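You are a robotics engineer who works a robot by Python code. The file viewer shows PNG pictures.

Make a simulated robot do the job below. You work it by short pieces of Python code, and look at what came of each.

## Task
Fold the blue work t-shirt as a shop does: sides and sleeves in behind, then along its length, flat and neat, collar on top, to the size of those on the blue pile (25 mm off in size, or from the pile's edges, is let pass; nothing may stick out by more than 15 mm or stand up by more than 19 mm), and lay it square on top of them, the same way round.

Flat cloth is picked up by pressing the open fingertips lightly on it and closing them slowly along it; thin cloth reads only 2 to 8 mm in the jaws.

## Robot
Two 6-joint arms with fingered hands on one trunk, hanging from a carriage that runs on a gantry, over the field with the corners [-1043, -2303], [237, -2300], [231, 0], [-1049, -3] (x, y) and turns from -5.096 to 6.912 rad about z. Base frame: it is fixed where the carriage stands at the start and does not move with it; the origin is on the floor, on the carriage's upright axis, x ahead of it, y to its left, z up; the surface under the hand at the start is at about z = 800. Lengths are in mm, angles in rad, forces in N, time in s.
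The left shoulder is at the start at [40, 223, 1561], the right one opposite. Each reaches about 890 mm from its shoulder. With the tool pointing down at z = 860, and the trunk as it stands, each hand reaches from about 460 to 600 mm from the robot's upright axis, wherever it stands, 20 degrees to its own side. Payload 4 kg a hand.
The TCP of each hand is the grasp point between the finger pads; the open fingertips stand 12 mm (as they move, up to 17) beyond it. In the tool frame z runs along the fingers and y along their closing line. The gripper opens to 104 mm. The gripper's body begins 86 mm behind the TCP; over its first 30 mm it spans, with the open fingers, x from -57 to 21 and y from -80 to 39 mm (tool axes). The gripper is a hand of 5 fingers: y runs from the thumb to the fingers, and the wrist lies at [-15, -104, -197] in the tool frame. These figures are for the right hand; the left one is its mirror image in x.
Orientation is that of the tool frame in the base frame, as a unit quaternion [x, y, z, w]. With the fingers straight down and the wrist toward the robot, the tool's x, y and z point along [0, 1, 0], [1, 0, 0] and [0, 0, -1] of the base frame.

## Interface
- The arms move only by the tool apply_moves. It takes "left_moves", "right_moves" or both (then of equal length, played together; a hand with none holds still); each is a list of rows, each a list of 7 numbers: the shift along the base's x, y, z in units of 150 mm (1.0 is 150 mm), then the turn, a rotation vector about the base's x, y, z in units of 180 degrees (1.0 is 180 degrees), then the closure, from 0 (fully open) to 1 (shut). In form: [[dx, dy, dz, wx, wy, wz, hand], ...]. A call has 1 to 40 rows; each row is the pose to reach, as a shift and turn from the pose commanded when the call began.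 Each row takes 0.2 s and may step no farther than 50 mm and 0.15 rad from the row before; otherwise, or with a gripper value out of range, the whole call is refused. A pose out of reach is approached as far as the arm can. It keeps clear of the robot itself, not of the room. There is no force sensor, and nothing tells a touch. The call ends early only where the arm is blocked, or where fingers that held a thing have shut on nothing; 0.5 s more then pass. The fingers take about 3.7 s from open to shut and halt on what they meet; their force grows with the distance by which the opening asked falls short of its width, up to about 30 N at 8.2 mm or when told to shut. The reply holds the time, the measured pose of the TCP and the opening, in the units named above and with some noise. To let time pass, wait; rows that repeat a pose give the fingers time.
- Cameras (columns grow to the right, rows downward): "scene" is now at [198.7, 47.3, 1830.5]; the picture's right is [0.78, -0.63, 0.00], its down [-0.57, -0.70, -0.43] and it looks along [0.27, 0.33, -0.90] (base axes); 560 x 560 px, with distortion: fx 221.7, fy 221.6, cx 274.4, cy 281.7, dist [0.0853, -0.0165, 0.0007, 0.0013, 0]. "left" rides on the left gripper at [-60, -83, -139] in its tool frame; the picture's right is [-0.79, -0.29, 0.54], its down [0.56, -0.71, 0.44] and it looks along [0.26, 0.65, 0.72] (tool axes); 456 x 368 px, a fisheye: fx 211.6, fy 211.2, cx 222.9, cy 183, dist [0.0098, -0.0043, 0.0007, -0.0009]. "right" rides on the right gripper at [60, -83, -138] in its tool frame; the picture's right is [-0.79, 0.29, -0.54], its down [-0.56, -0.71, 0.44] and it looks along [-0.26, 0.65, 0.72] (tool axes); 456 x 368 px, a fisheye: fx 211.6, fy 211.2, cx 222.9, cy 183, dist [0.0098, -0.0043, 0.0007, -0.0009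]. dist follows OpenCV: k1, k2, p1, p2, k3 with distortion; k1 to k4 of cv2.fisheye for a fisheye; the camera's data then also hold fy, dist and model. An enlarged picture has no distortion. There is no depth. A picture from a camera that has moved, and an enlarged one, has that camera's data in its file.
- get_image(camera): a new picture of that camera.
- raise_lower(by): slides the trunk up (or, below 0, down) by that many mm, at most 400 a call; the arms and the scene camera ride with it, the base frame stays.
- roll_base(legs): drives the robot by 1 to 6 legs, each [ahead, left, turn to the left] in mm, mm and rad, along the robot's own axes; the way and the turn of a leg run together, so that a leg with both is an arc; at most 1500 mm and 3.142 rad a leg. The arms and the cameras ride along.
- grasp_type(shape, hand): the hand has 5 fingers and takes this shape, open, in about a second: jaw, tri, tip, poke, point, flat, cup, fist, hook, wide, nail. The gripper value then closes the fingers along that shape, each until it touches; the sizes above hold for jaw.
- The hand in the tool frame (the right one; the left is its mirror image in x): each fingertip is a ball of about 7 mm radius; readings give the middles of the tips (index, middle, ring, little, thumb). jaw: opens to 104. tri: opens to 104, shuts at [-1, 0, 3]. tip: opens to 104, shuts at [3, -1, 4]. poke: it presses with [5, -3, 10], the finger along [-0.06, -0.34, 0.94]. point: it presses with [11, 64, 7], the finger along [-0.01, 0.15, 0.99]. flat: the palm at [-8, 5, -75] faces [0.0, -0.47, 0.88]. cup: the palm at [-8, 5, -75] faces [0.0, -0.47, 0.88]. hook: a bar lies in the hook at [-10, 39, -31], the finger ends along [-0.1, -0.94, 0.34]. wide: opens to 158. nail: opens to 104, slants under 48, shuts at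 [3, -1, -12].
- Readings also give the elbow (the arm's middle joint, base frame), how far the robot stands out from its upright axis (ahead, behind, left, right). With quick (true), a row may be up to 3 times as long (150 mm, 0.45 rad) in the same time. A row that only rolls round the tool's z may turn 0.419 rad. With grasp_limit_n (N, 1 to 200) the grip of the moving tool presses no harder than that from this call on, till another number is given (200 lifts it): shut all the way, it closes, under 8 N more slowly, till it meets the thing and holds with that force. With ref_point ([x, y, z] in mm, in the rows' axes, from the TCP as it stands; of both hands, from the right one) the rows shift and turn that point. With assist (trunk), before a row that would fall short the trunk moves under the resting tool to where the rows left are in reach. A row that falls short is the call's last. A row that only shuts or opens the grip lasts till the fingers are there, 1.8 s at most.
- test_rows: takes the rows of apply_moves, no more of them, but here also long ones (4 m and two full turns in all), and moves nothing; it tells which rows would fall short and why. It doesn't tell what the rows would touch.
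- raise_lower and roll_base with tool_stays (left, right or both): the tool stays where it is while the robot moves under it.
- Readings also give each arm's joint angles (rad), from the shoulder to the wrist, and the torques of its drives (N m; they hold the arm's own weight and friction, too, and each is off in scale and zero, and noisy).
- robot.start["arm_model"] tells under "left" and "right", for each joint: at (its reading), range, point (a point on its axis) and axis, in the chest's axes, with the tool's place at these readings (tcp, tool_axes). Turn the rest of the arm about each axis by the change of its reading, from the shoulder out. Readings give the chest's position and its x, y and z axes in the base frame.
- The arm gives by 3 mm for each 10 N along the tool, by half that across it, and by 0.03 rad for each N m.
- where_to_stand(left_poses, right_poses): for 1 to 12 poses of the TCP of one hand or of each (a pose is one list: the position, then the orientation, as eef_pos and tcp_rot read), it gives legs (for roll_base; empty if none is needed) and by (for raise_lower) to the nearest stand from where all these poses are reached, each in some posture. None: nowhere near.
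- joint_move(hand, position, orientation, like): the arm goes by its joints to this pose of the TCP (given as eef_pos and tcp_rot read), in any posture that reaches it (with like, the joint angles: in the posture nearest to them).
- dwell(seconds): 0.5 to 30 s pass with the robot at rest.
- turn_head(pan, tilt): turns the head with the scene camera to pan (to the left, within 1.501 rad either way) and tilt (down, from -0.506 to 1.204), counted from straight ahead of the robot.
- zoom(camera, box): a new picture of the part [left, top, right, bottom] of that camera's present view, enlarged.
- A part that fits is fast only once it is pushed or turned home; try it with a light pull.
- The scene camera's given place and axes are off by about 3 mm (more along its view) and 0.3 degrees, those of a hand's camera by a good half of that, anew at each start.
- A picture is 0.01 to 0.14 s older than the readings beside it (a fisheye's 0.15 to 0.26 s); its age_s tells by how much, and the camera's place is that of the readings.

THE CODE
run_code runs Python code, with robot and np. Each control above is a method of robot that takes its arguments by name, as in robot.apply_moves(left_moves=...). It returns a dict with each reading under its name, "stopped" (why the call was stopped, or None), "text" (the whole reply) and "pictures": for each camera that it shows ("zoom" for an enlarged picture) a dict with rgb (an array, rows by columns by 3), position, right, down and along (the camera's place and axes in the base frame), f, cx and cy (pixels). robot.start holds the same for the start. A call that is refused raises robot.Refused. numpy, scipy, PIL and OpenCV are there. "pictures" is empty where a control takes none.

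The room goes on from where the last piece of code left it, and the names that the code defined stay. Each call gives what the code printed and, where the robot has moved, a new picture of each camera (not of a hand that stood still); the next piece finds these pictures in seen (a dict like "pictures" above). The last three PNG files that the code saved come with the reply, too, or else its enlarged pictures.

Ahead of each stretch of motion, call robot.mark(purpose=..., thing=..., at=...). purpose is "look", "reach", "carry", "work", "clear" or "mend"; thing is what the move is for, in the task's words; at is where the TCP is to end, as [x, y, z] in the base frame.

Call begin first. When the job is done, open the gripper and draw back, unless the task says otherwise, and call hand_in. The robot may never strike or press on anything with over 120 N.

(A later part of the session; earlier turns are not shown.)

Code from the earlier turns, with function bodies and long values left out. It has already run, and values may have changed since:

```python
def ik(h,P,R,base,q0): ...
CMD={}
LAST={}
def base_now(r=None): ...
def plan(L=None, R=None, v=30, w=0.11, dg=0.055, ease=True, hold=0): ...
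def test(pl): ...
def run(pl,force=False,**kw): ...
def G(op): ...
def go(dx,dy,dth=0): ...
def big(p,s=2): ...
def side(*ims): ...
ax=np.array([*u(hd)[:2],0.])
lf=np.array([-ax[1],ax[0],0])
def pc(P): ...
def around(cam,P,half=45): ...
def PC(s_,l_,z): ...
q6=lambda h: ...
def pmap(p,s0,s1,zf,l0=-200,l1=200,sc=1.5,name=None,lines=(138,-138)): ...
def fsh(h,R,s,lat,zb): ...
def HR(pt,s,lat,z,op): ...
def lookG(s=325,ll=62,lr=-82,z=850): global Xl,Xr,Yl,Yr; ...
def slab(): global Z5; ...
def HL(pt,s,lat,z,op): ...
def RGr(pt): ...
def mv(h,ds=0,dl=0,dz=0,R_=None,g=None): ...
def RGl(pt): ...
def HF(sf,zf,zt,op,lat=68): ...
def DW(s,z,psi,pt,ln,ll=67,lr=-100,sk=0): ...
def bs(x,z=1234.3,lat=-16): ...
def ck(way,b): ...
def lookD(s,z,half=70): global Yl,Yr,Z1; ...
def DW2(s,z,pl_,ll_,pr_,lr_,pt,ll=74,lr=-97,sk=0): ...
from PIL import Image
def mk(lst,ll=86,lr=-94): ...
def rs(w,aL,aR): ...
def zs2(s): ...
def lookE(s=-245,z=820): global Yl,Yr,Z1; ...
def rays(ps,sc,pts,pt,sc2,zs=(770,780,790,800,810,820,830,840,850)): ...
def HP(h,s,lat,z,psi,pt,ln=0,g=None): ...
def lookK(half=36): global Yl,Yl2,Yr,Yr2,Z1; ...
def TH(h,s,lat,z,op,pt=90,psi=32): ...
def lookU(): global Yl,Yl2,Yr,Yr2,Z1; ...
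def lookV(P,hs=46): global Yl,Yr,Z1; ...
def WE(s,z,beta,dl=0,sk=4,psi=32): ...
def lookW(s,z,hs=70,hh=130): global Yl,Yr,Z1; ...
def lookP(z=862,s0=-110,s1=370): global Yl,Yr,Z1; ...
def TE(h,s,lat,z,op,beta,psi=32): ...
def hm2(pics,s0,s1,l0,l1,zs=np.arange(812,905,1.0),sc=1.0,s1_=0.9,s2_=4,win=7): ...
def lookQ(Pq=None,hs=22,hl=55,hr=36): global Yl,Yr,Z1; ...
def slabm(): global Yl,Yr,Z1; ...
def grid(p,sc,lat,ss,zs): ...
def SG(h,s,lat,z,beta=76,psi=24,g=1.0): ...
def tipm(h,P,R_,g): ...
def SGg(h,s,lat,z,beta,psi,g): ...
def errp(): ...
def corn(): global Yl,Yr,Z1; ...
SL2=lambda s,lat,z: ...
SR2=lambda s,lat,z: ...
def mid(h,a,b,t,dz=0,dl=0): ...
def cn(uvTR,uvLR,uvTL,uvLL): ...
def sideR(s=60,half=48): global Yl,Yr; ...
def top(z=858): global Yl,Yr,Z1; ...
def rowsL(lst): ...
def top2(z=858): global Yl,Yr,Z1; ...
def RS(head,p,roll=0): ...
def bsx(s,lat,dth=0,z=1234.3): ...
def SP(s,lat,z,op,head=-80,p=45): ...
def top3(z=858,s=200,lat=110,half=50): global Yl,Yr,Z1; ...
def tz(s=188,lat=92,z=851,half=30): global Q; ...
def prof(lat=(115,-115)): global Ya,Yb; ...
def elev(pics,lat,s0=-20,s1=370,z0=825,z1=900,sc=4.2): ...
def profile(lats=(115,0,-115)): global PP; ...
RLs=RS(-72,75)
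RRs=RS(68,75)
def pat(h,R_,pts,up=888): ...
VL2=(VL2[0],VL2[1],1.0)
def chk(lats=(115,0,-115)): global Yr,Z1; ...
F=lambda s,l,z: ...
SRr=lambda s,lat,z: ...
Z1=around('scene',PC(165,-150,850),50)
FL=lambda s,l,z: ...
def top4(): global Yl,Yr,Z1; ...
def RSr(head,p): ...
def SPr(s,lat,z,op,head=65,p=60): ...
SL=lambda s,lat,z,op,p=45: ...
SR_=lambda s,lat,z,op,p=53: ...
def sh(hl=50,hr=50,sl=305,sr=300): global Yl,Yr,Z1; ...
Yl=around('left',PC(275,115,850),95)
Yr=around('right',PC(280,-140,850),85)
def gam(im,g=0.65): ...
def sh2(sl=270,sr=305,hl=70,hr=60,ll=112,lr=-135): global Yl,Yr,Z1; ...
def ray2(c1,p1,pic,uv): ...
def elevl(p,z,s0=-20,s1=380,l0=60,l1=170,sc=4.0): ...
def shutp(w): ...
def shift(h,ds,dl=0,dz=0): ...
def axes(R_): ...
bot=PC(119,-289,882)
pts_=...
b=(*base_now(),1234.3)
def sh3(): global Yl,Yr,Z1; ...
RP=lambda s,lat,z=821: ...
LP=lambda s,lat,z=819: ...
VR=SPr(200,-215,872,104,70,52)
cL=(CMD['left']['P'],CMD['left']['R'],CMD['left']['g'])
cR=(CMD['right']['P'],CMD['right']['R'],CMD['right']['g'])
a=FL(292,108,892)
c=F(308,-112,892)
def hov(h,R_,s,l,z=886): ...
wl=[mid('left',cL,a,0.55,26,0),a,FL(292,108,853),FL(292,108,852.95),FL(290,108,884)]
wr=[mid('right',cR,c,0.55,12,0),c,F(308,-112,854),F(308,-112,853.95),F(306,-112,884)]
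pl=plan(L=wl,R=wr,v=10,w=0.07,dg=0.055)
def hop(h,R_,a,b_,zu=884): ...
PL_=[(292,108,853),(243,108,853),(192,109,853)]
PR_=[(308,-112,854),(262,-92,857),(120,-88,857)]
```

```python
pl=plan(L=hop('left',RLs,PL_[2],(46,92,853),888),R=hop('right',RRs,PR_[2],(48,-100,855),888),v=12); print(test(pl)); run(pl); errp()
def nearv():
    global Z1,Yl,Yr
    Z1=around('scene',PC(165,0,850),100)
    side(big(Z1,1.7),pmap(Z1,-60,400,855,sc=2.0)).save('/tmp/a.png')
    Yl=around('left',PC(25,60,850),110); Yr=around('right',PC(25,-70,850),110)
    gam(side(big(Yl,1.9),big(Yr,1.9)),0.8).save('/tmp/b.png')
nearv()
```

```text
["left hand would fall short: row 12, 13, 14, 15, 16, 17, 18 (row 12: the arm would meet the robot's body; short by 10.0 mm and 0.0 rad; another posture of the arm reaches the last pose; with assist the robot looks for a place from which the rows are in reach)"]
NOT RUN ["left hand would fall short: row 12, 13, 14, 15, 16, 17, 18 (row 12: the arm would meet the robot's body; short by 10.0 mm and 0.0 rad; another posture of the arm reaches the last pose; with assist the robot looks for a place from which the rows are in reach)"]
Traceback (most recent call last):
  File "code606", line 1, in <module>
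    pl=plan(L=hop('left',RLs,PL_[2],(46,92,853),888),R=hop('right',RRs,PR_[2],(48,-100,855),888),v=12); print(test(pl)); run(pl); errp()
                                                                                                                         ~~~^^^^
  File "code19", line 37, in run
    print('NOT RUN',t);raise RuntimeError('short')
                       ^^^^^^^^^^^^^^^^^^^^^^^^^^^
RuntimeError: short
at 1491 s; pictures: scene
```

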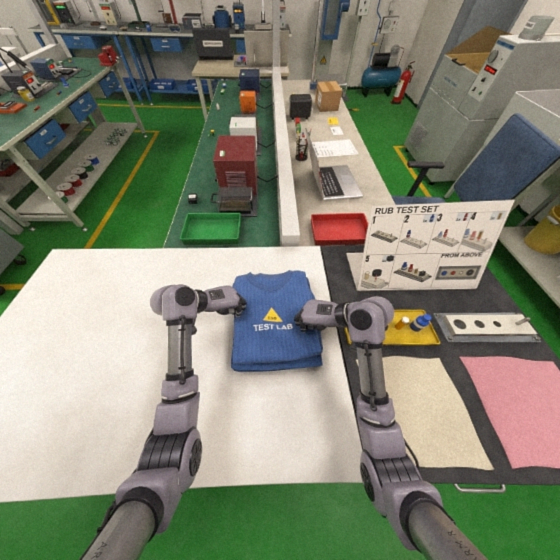

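```python
robot.mark(purpose='work',thing='blue work t-shirt (pat its fold flat)',at=[float(x) for x in F(48,-100,855)[0]])
run(plan(L=[FL(192,109,868),FL(193,108,882),FL(194,107,892)],R=[F(120,-88,872),F(140,-87,888),F(196,-85,892)],v=12))
d=-148*ax-15*lf; go(d[0],d[1]); print(np.round(pc(np.r_[base_now()[:2],0])),base_now())
T0={h:np.array(LAST[h+'_joint torques']) for h in('left','right')}; errp()
def nearv():
    global Z1,Yl,Yr
    Z1=around('scene',PC(165,0,850),85)
    side(big(Z1,1.7),pmap(Z1,-60,400,855,sc=2.0)).save('/tmp/a.png')
    Yl=around('left',PC(25,60,850),110); Yr=around('right',PC(25,-70,850),110)
    gam(side(big(Yl,1.9),big(Yr,1.9)),0.8).save('/tmp/b.png')
nearv()
```

```text
[-554.   19.    0.] (50.0, -247.9, 0.0720626870760884, 1234.6)
left err s,lat,z [0. 0. 0.] tips [[24.0, 94.0, 897.0], [42.0, 88.0, 897.0], [36.0, 97.0, 902.0]] dtq [0. 0. 0. 0. 0. 0. 0.]
right err s,lat,z [0. 0. 0.] tips [[26.0, -96.0, 898.0], [42.0, -101.0, 897.0], [31.0, -108.0, 899.0]] dtq [0. 0. 0. 0. 0. 0. 0.]
at 1495 s; pictures: scene, right, left, a.png, b.png
```

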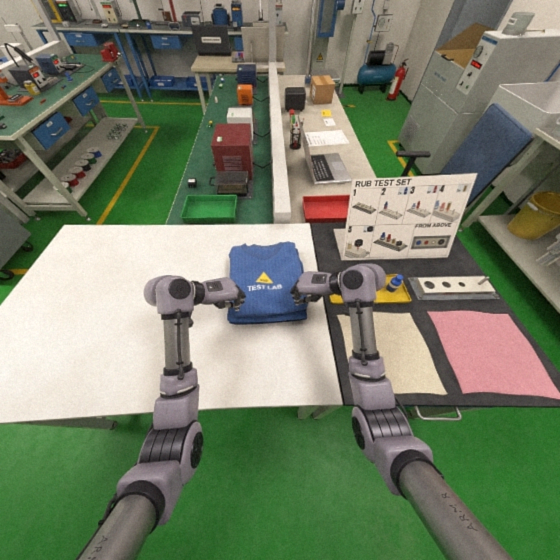

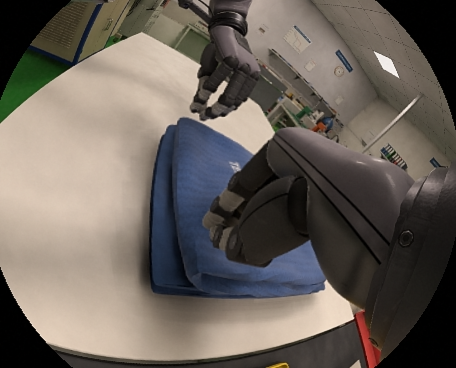

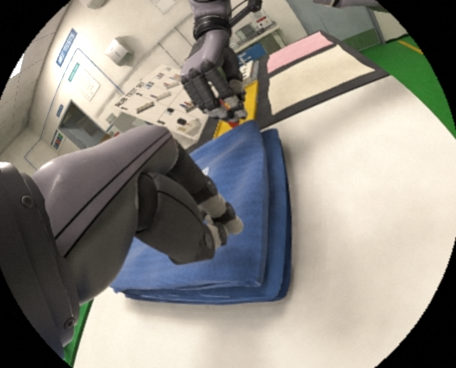

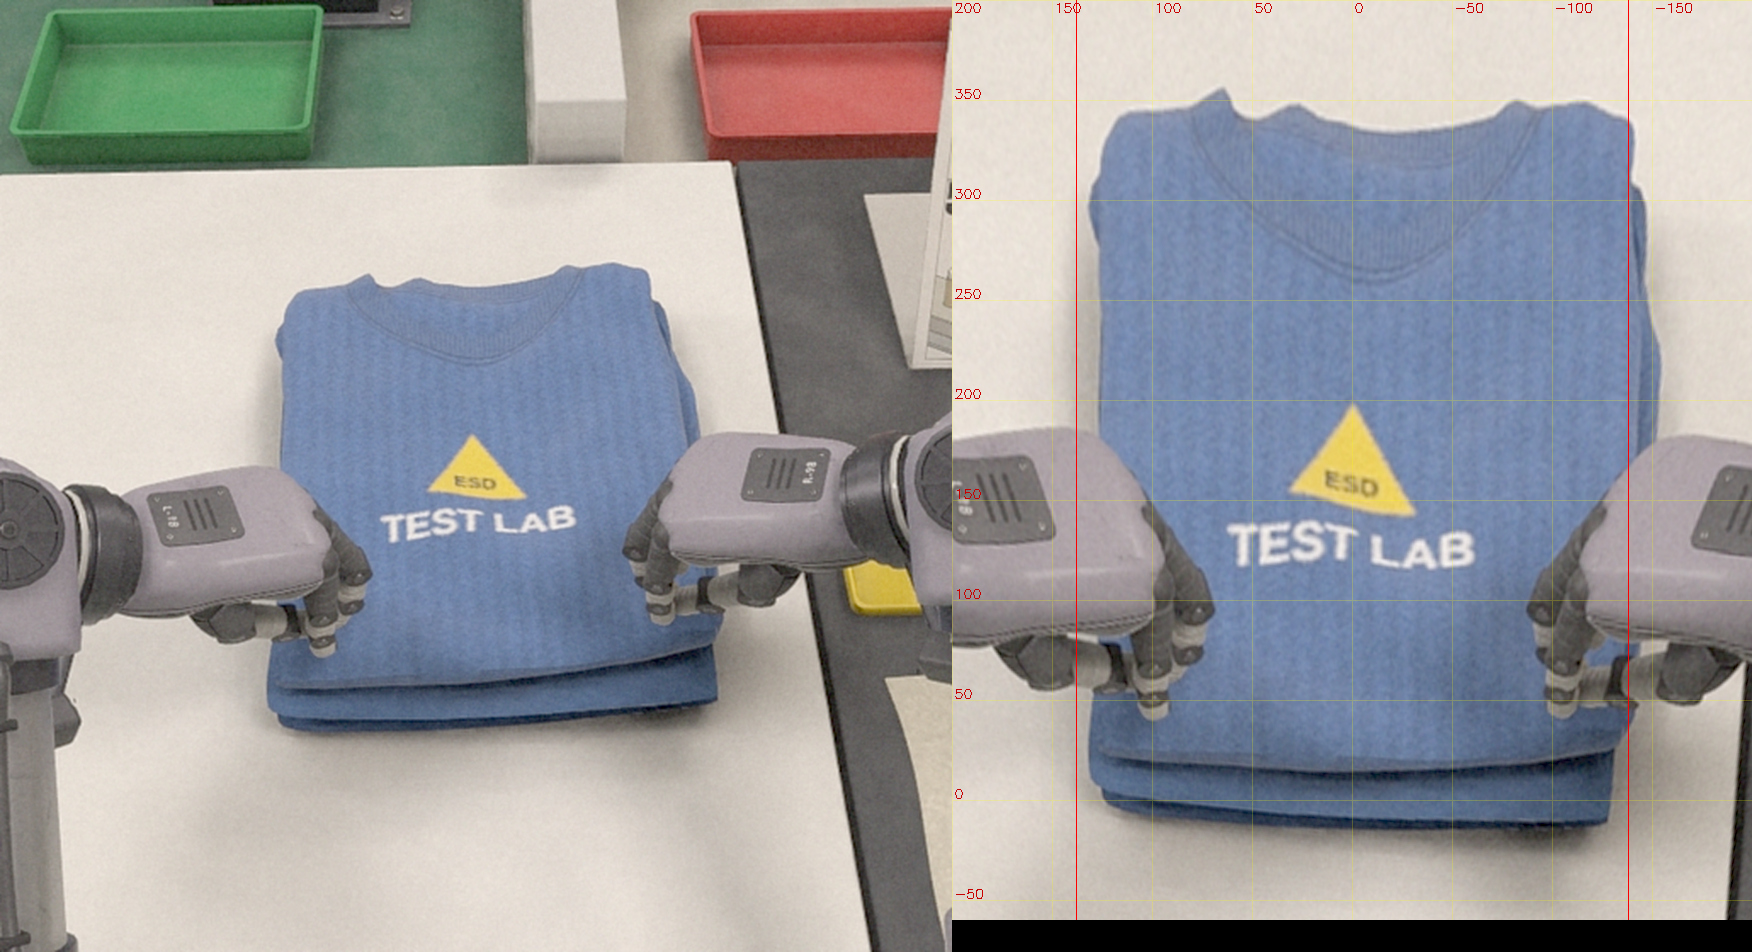

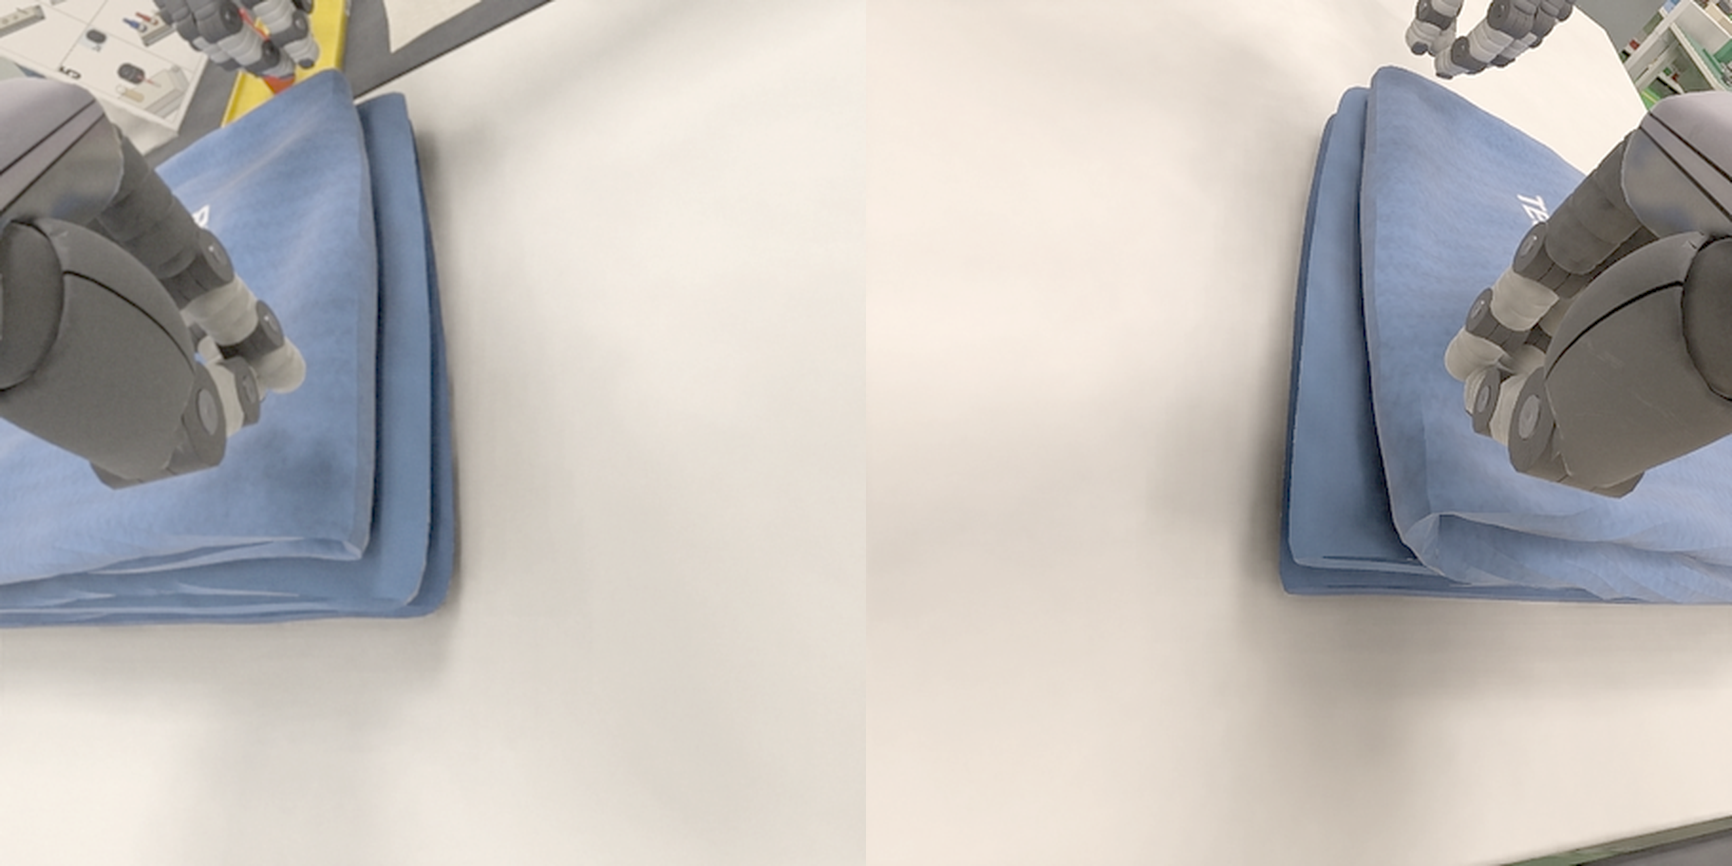

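```python
run(plan(L=[FL(50,92,872),FL(49,92,853)],R=[F(52,-100,874),F(51,-100,855)],v=7)); errp(); nearv()
```

```text
left err s,lat,z [-0.3  0.3  0.2] tips [[30.0, 104.0, 861.0], [51.0, 86.0, 858.0], [46.0, 91.0, 868.0]] dtq [ 0.2   0.46 -0.04 -0.1  -0.06  0.03 -0.08]
right err s,lat,z [-0.3  0.1 -0. ] tips [[32.0, -106.0, 862.0], [52.0, -97.0, 859.0], [44.0, -101.0, 865.0]] dtq [-0.17 -0.61 -0.12  0.66  0.   -0.12  0.06]
at 1499 s; pictures: scene, right, left, a.png, b.png
```

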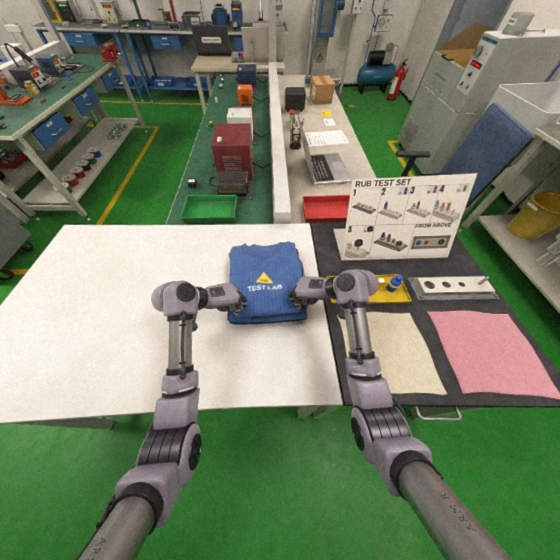

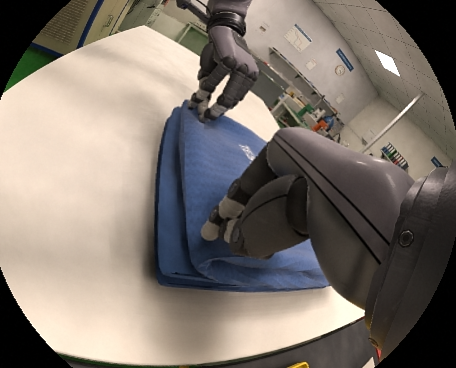

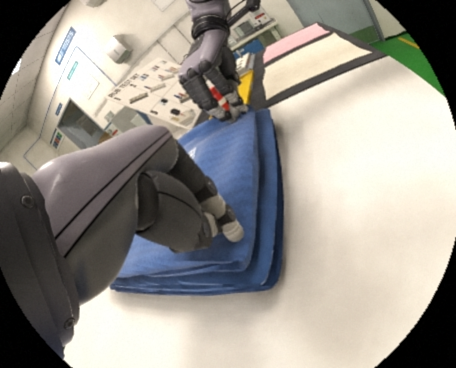

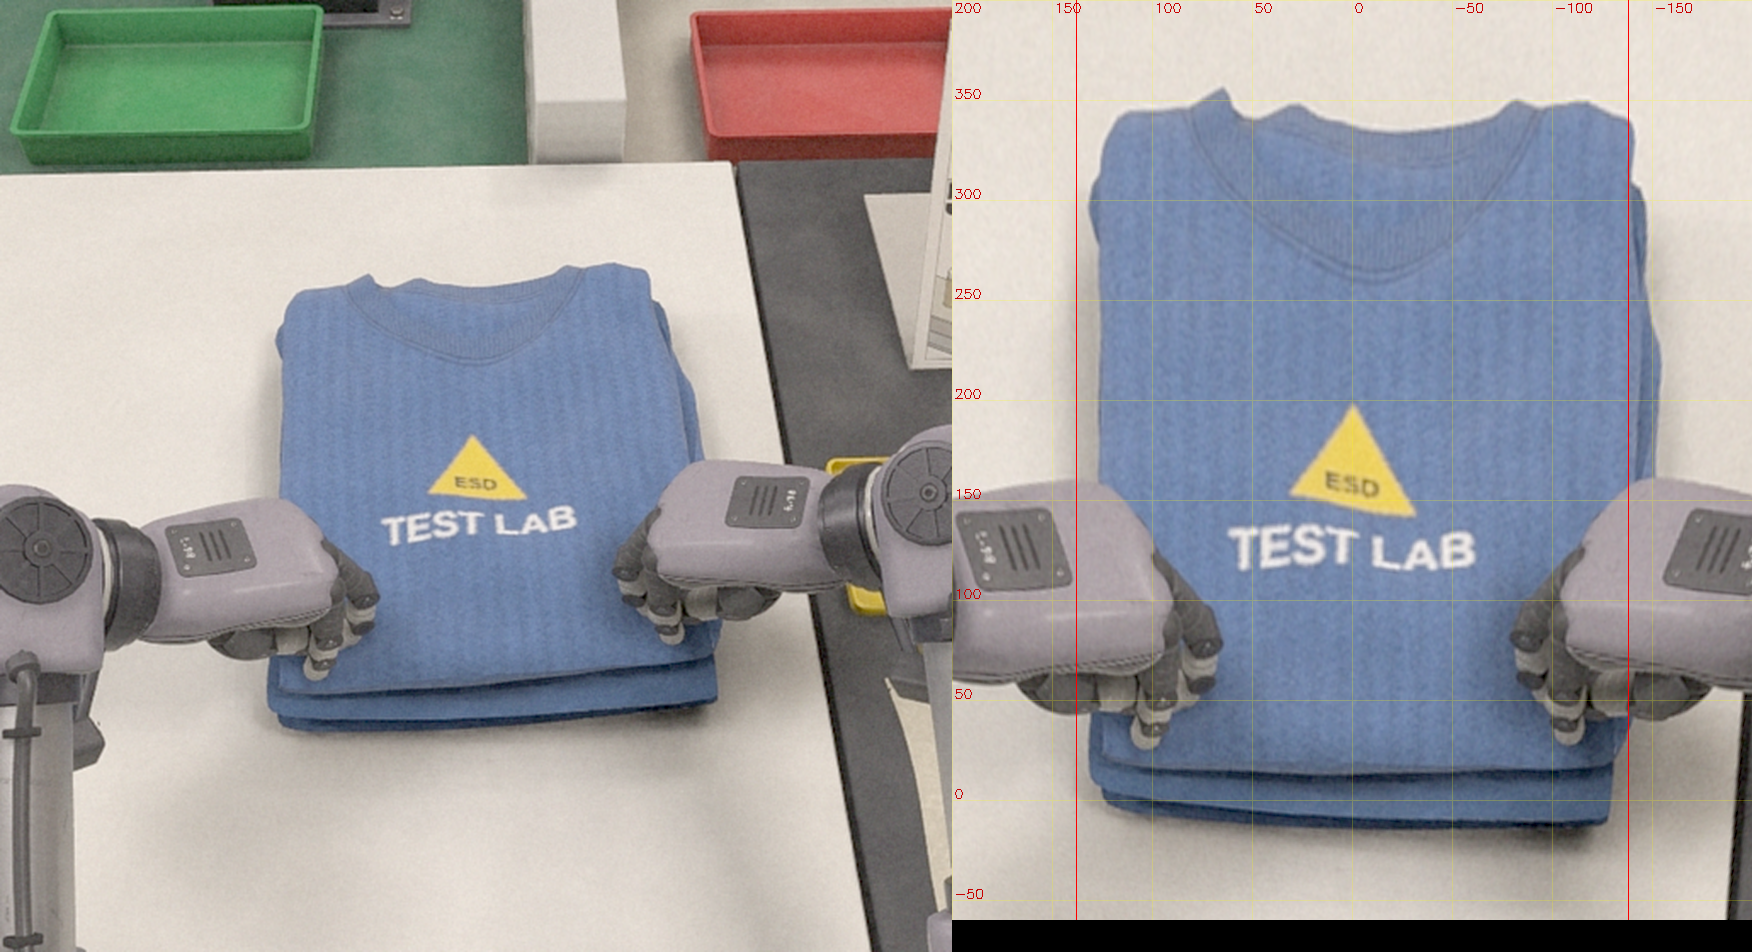

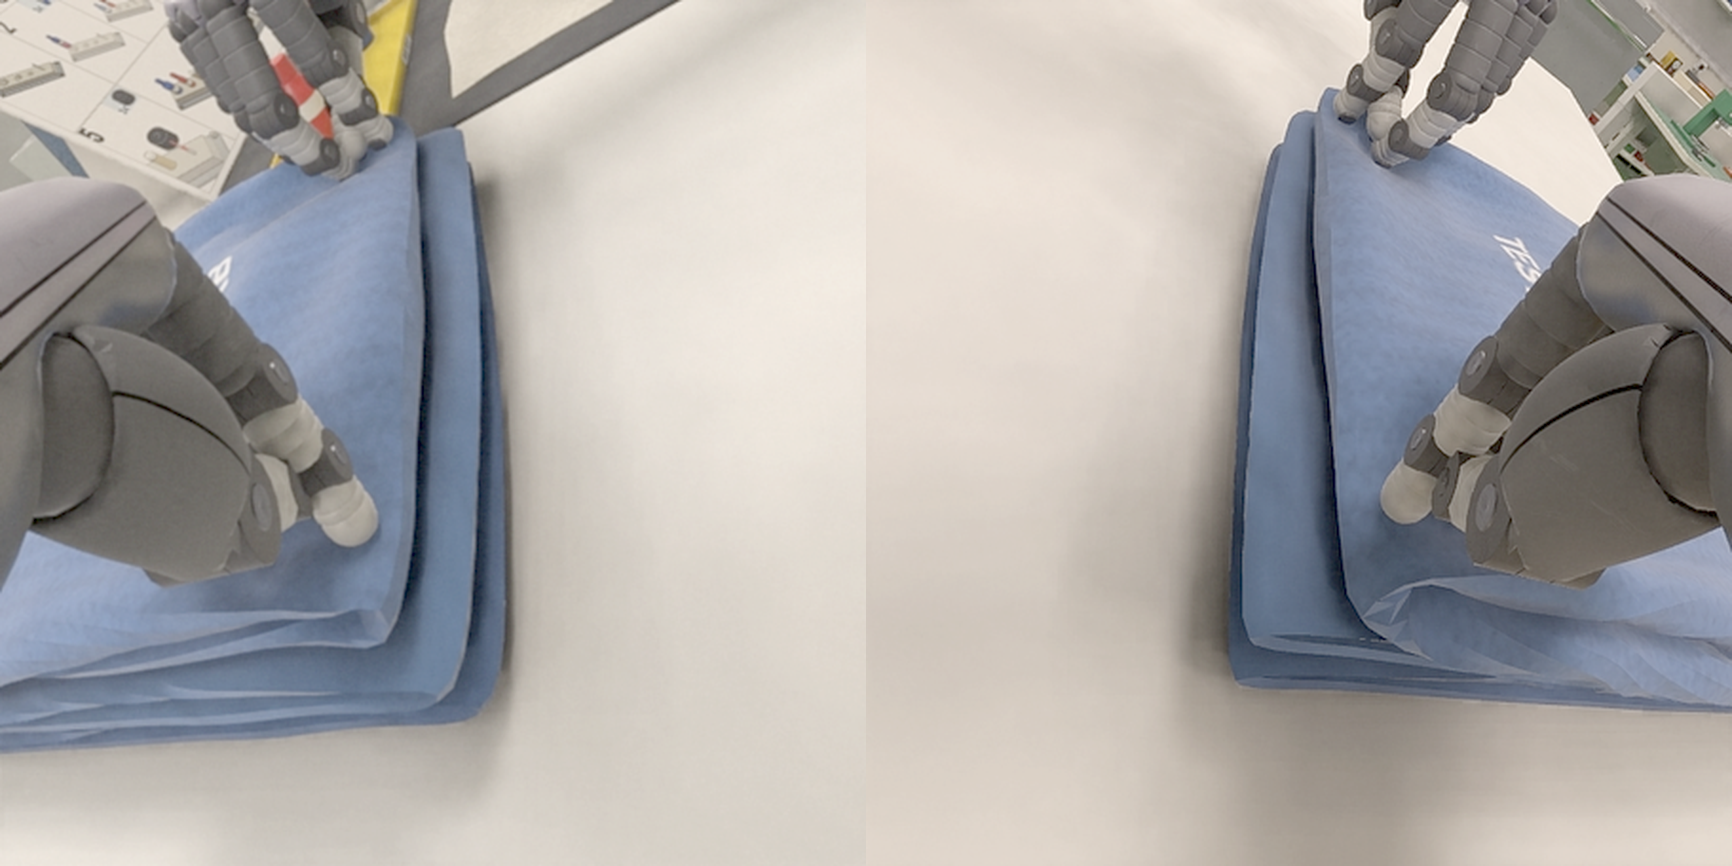

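```python
pl=plan(L=hop('left',RLs,(49,92,853),(44,48,852),880),R=hop('right',RRs,(51,-100,855),(44,-48,852),880),v=10); print(test(pl)); run(pl); errp()
run(plan(L=[FL(44,48,870),FL(44,56,886),FL(40,85,900)],R=[F(44,-48,870),F(44,-56,886),F(40,-95,900)],v=12)); nearv()
```

```text
['every row is in reach']
left err s,lat,z [-0.2 -0.1  0.7] tips [[24.0, 58.0, 860.0], [46.0, 41.0, 858.0], [41.0, 46.0, 866.0]] dtq [-1.36 -1.28  0.03  0.01 -0.21 -0.15  0.  ]
right err s,lat,z [0.4 0.1 0.4] tips [[25.0, -55.0, 859.0], [46.0, -42.0, 856.0], [41.0, -47.0, 864.0]] dtq [-0.28 -2.71  0.08 -0.47 -0.07 -0.17  0.  ]
at 1508 s; pictures: scene, right, left, a.png, b.png
```

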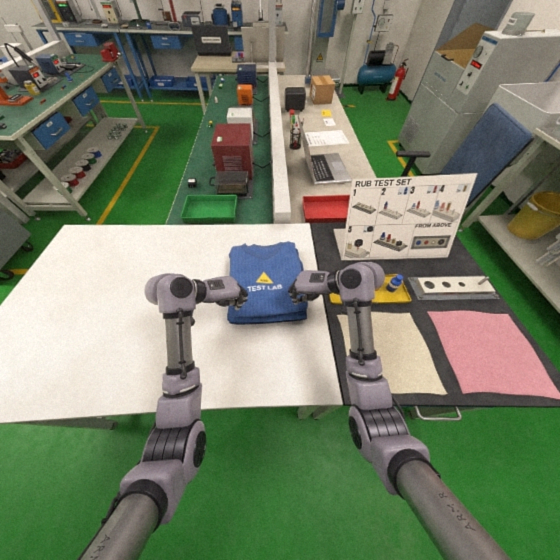

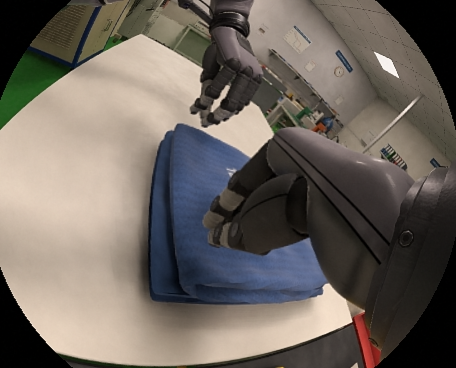

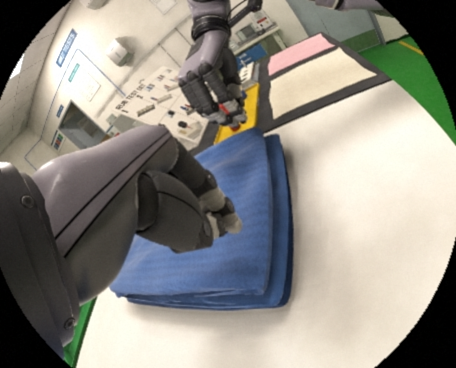

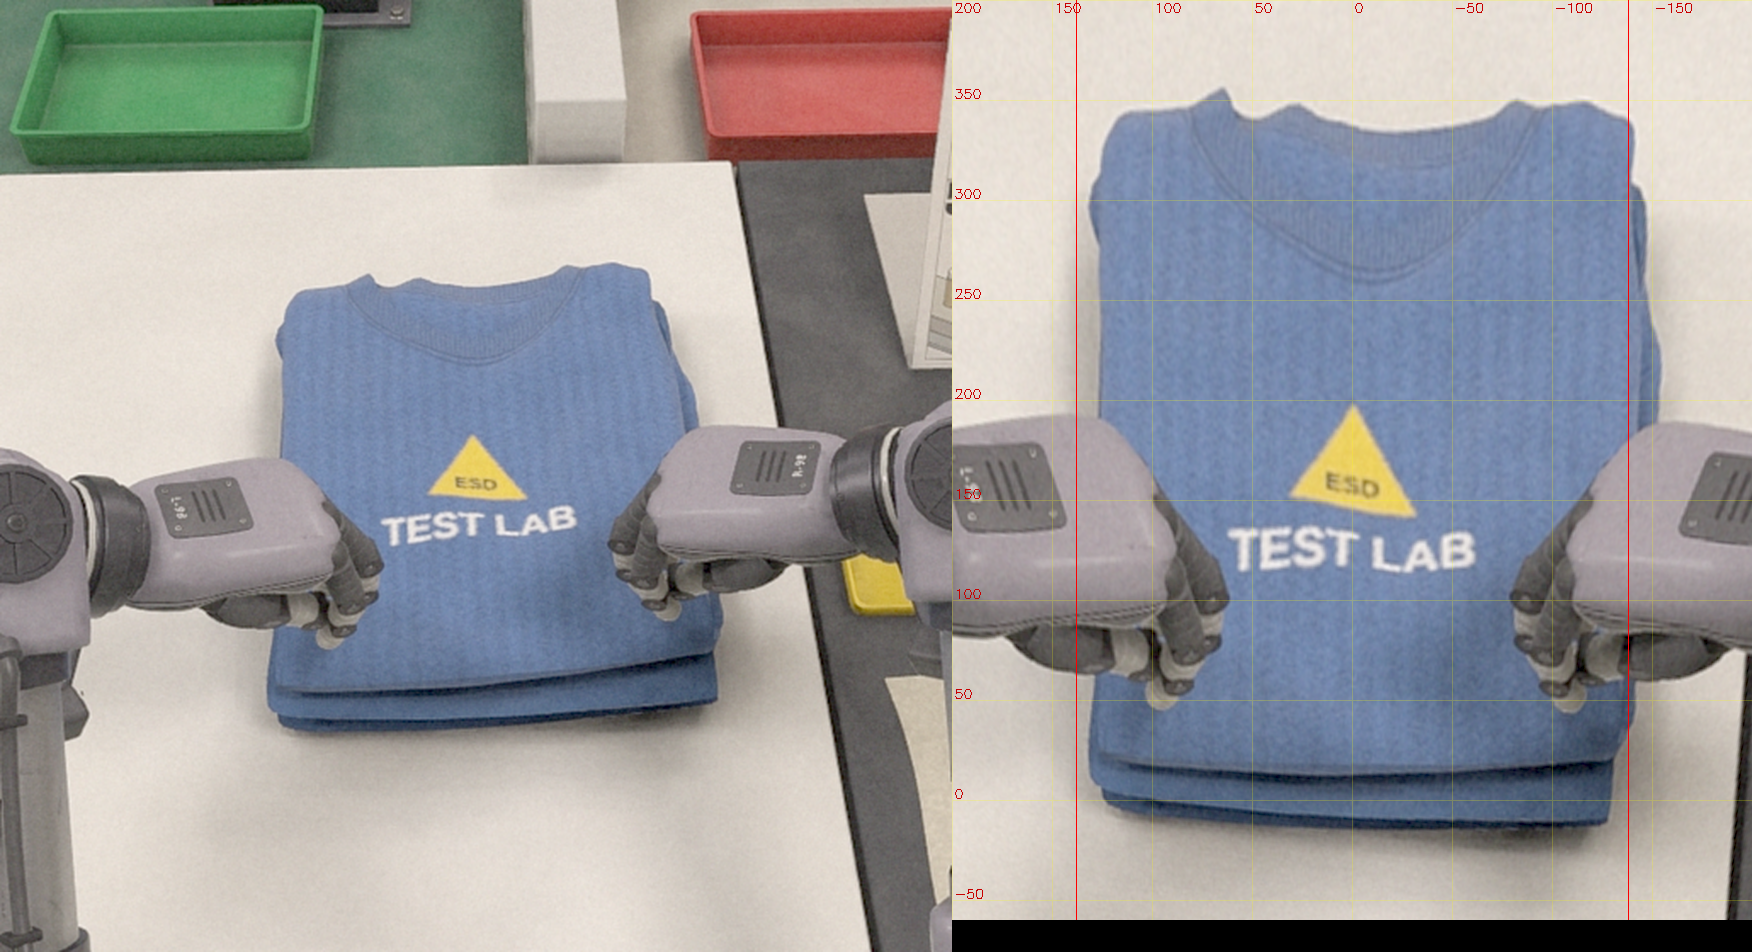

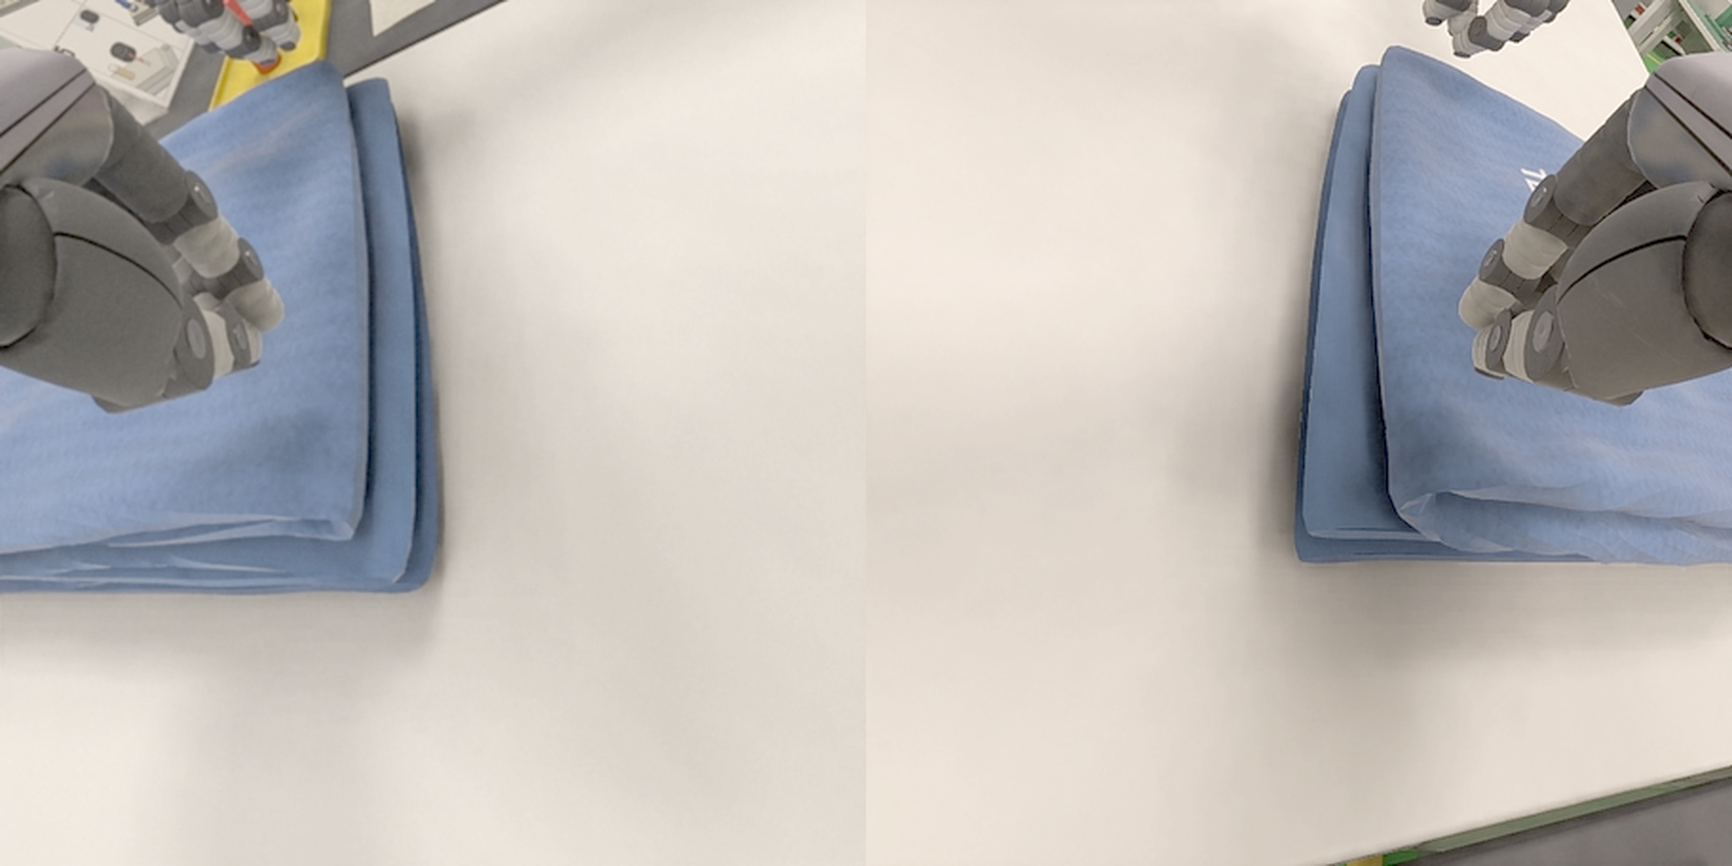

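```python
cL=(CMD['left']['P'],CMD['left']['R'],1.0); cR=(CMD['right']['P'],CMD['right']['R'],1.0)
tL=SP(85,255,852,80,-45,31); tR=SPr(10,-205,890,80,35,48)
wl=[mid('left',cL,tL,0.4,14,10),mid('left',cL,tL,0.75,14,8),tL]
wr=[mid('right',cR,tR,0.4,10,6),mid('right',cR,tR,0.75,8,4),tR]
pl=plan(L=wl,R=wr,v=14,w=0.08,dg=0.05); print(test(pl),len(pl['left']))
for i in list(range(0,len(pl['left']),3))+[-1]:
    w_=pl['right'][i]
    print(i,np.round([pc(t) for t in tipm('left',*pl['left'][i])[[0,4]]]).tolist(),np.round([pc(t) for t in tipm('right',*w_)[[0,3,4]]]).tolist(),min(int(np.linalg.norm(w_[0]+w_[1]@np.array(v[0],float)-bot)-v[1]) for v in pts_.values()))
robot.mark(purpose='clear',thing='blue work t-shirt',at=[float(x) for x in tL[0]])
run(pl); errp()
Z1=around('scene',PC(165,0,850),85)
side(big(Z1,1.7),pmap(Z1,-60,400,855,sc=2.0)).save('/tmp/a.png'); 
PP=[around('left',PC(s,l,865),h) for s,l,h in((320,115,26),(230,115,30),(150,115,36),(70,115,42),(10,115,42),(330,-100,26),(200,-115,28),(60,-115,28))]
print(pc(PP[0]['position']))
Image.fromarray(np.vstack([elev(PP[:5],120),elev(PP,0),elev(PP,-115)])).save('/tmp/b.png')
Yr=around('right',PC(150,-140,850),70); print(pc(Yr['position'])); gam(big(Yr,2.2),0.8).save('/tmp/c.png')
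```

```text
['every row is in reach'] 17
0 [[28.0, 83.0, 908.0], [28.0, 101.0, 904.0]] [[27.0, -89.0, 908.0], [73.0, -112.0, 925.0], [26.0, -108.0, 905.0]] 144
3 [[44.0, 110.0, 918.0], [39.0, 141.0, 906.0]] [[32.0, -103.0, 921.0], [76.0, -133.0, 939.0], [24.0, -133.0, 911.0]] 137
6 [[61.0, 137.0, 926.0], [49.0, 176.0, 902.0]] [[39.0, -116.0, 931.0], [80.0, -154.0, 949.0], [21.0, -156.0, 912.0]] 133
9 [[78.0, 162.0, 932.0], [60.0, 207.0, 892.0]] [[46.0, -128.0, 940.0], [82.0, -174.0, 957.0], [17.0, -175.0, 909.0]] 131
12 [[94.0, 186.0, 937.0], [71.0, 232.0, 880.0]] [[53.0, -141.0, 948.0], [84.0, -193.0, 964.0], [14.0, -191.0, 903.0]] 131
15 [[110.0, 210.0, 934.0], [82.0, 253.0, 857.0]] [[61.0, -154.0, 952.0], [86.0, -213.0, 966.0], [10.0, -203.0, 893.0]] 130
-1 [[112.0, 214.0, 933.0], [84.0, 256.0, 852.0]] [[62.0, -157.0, 953.0], [86.0, -216.0, 966.0], [10.0, -205.0, 891.0]] 130
left err s,lat,z [ 0.3  0.4 -0.1] tips [[113.0, 216.0, 929.0], [126.0, 229.0, 929.0], [86.0, 254.0, 855.0]] dtq [-2.7   6.65  0.03  0.56  0.93 -0.36 -0.05]
right err s,lat,z [-0.1 -0.  -0. ] tips [[61.0, -158.0, 950.0], [72.0, -174.0, 950.0], [12.0, -203.0, 892.0]] dtq [-3.33  4.95  0.29  0.94 -0.45  0.4  -0.02]
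[-57.2 310.6 893.7]
[-123.4 -225.5  970.4]
at 1514 s; pictures: scene, right, left, a.png, b.png, c.png
```

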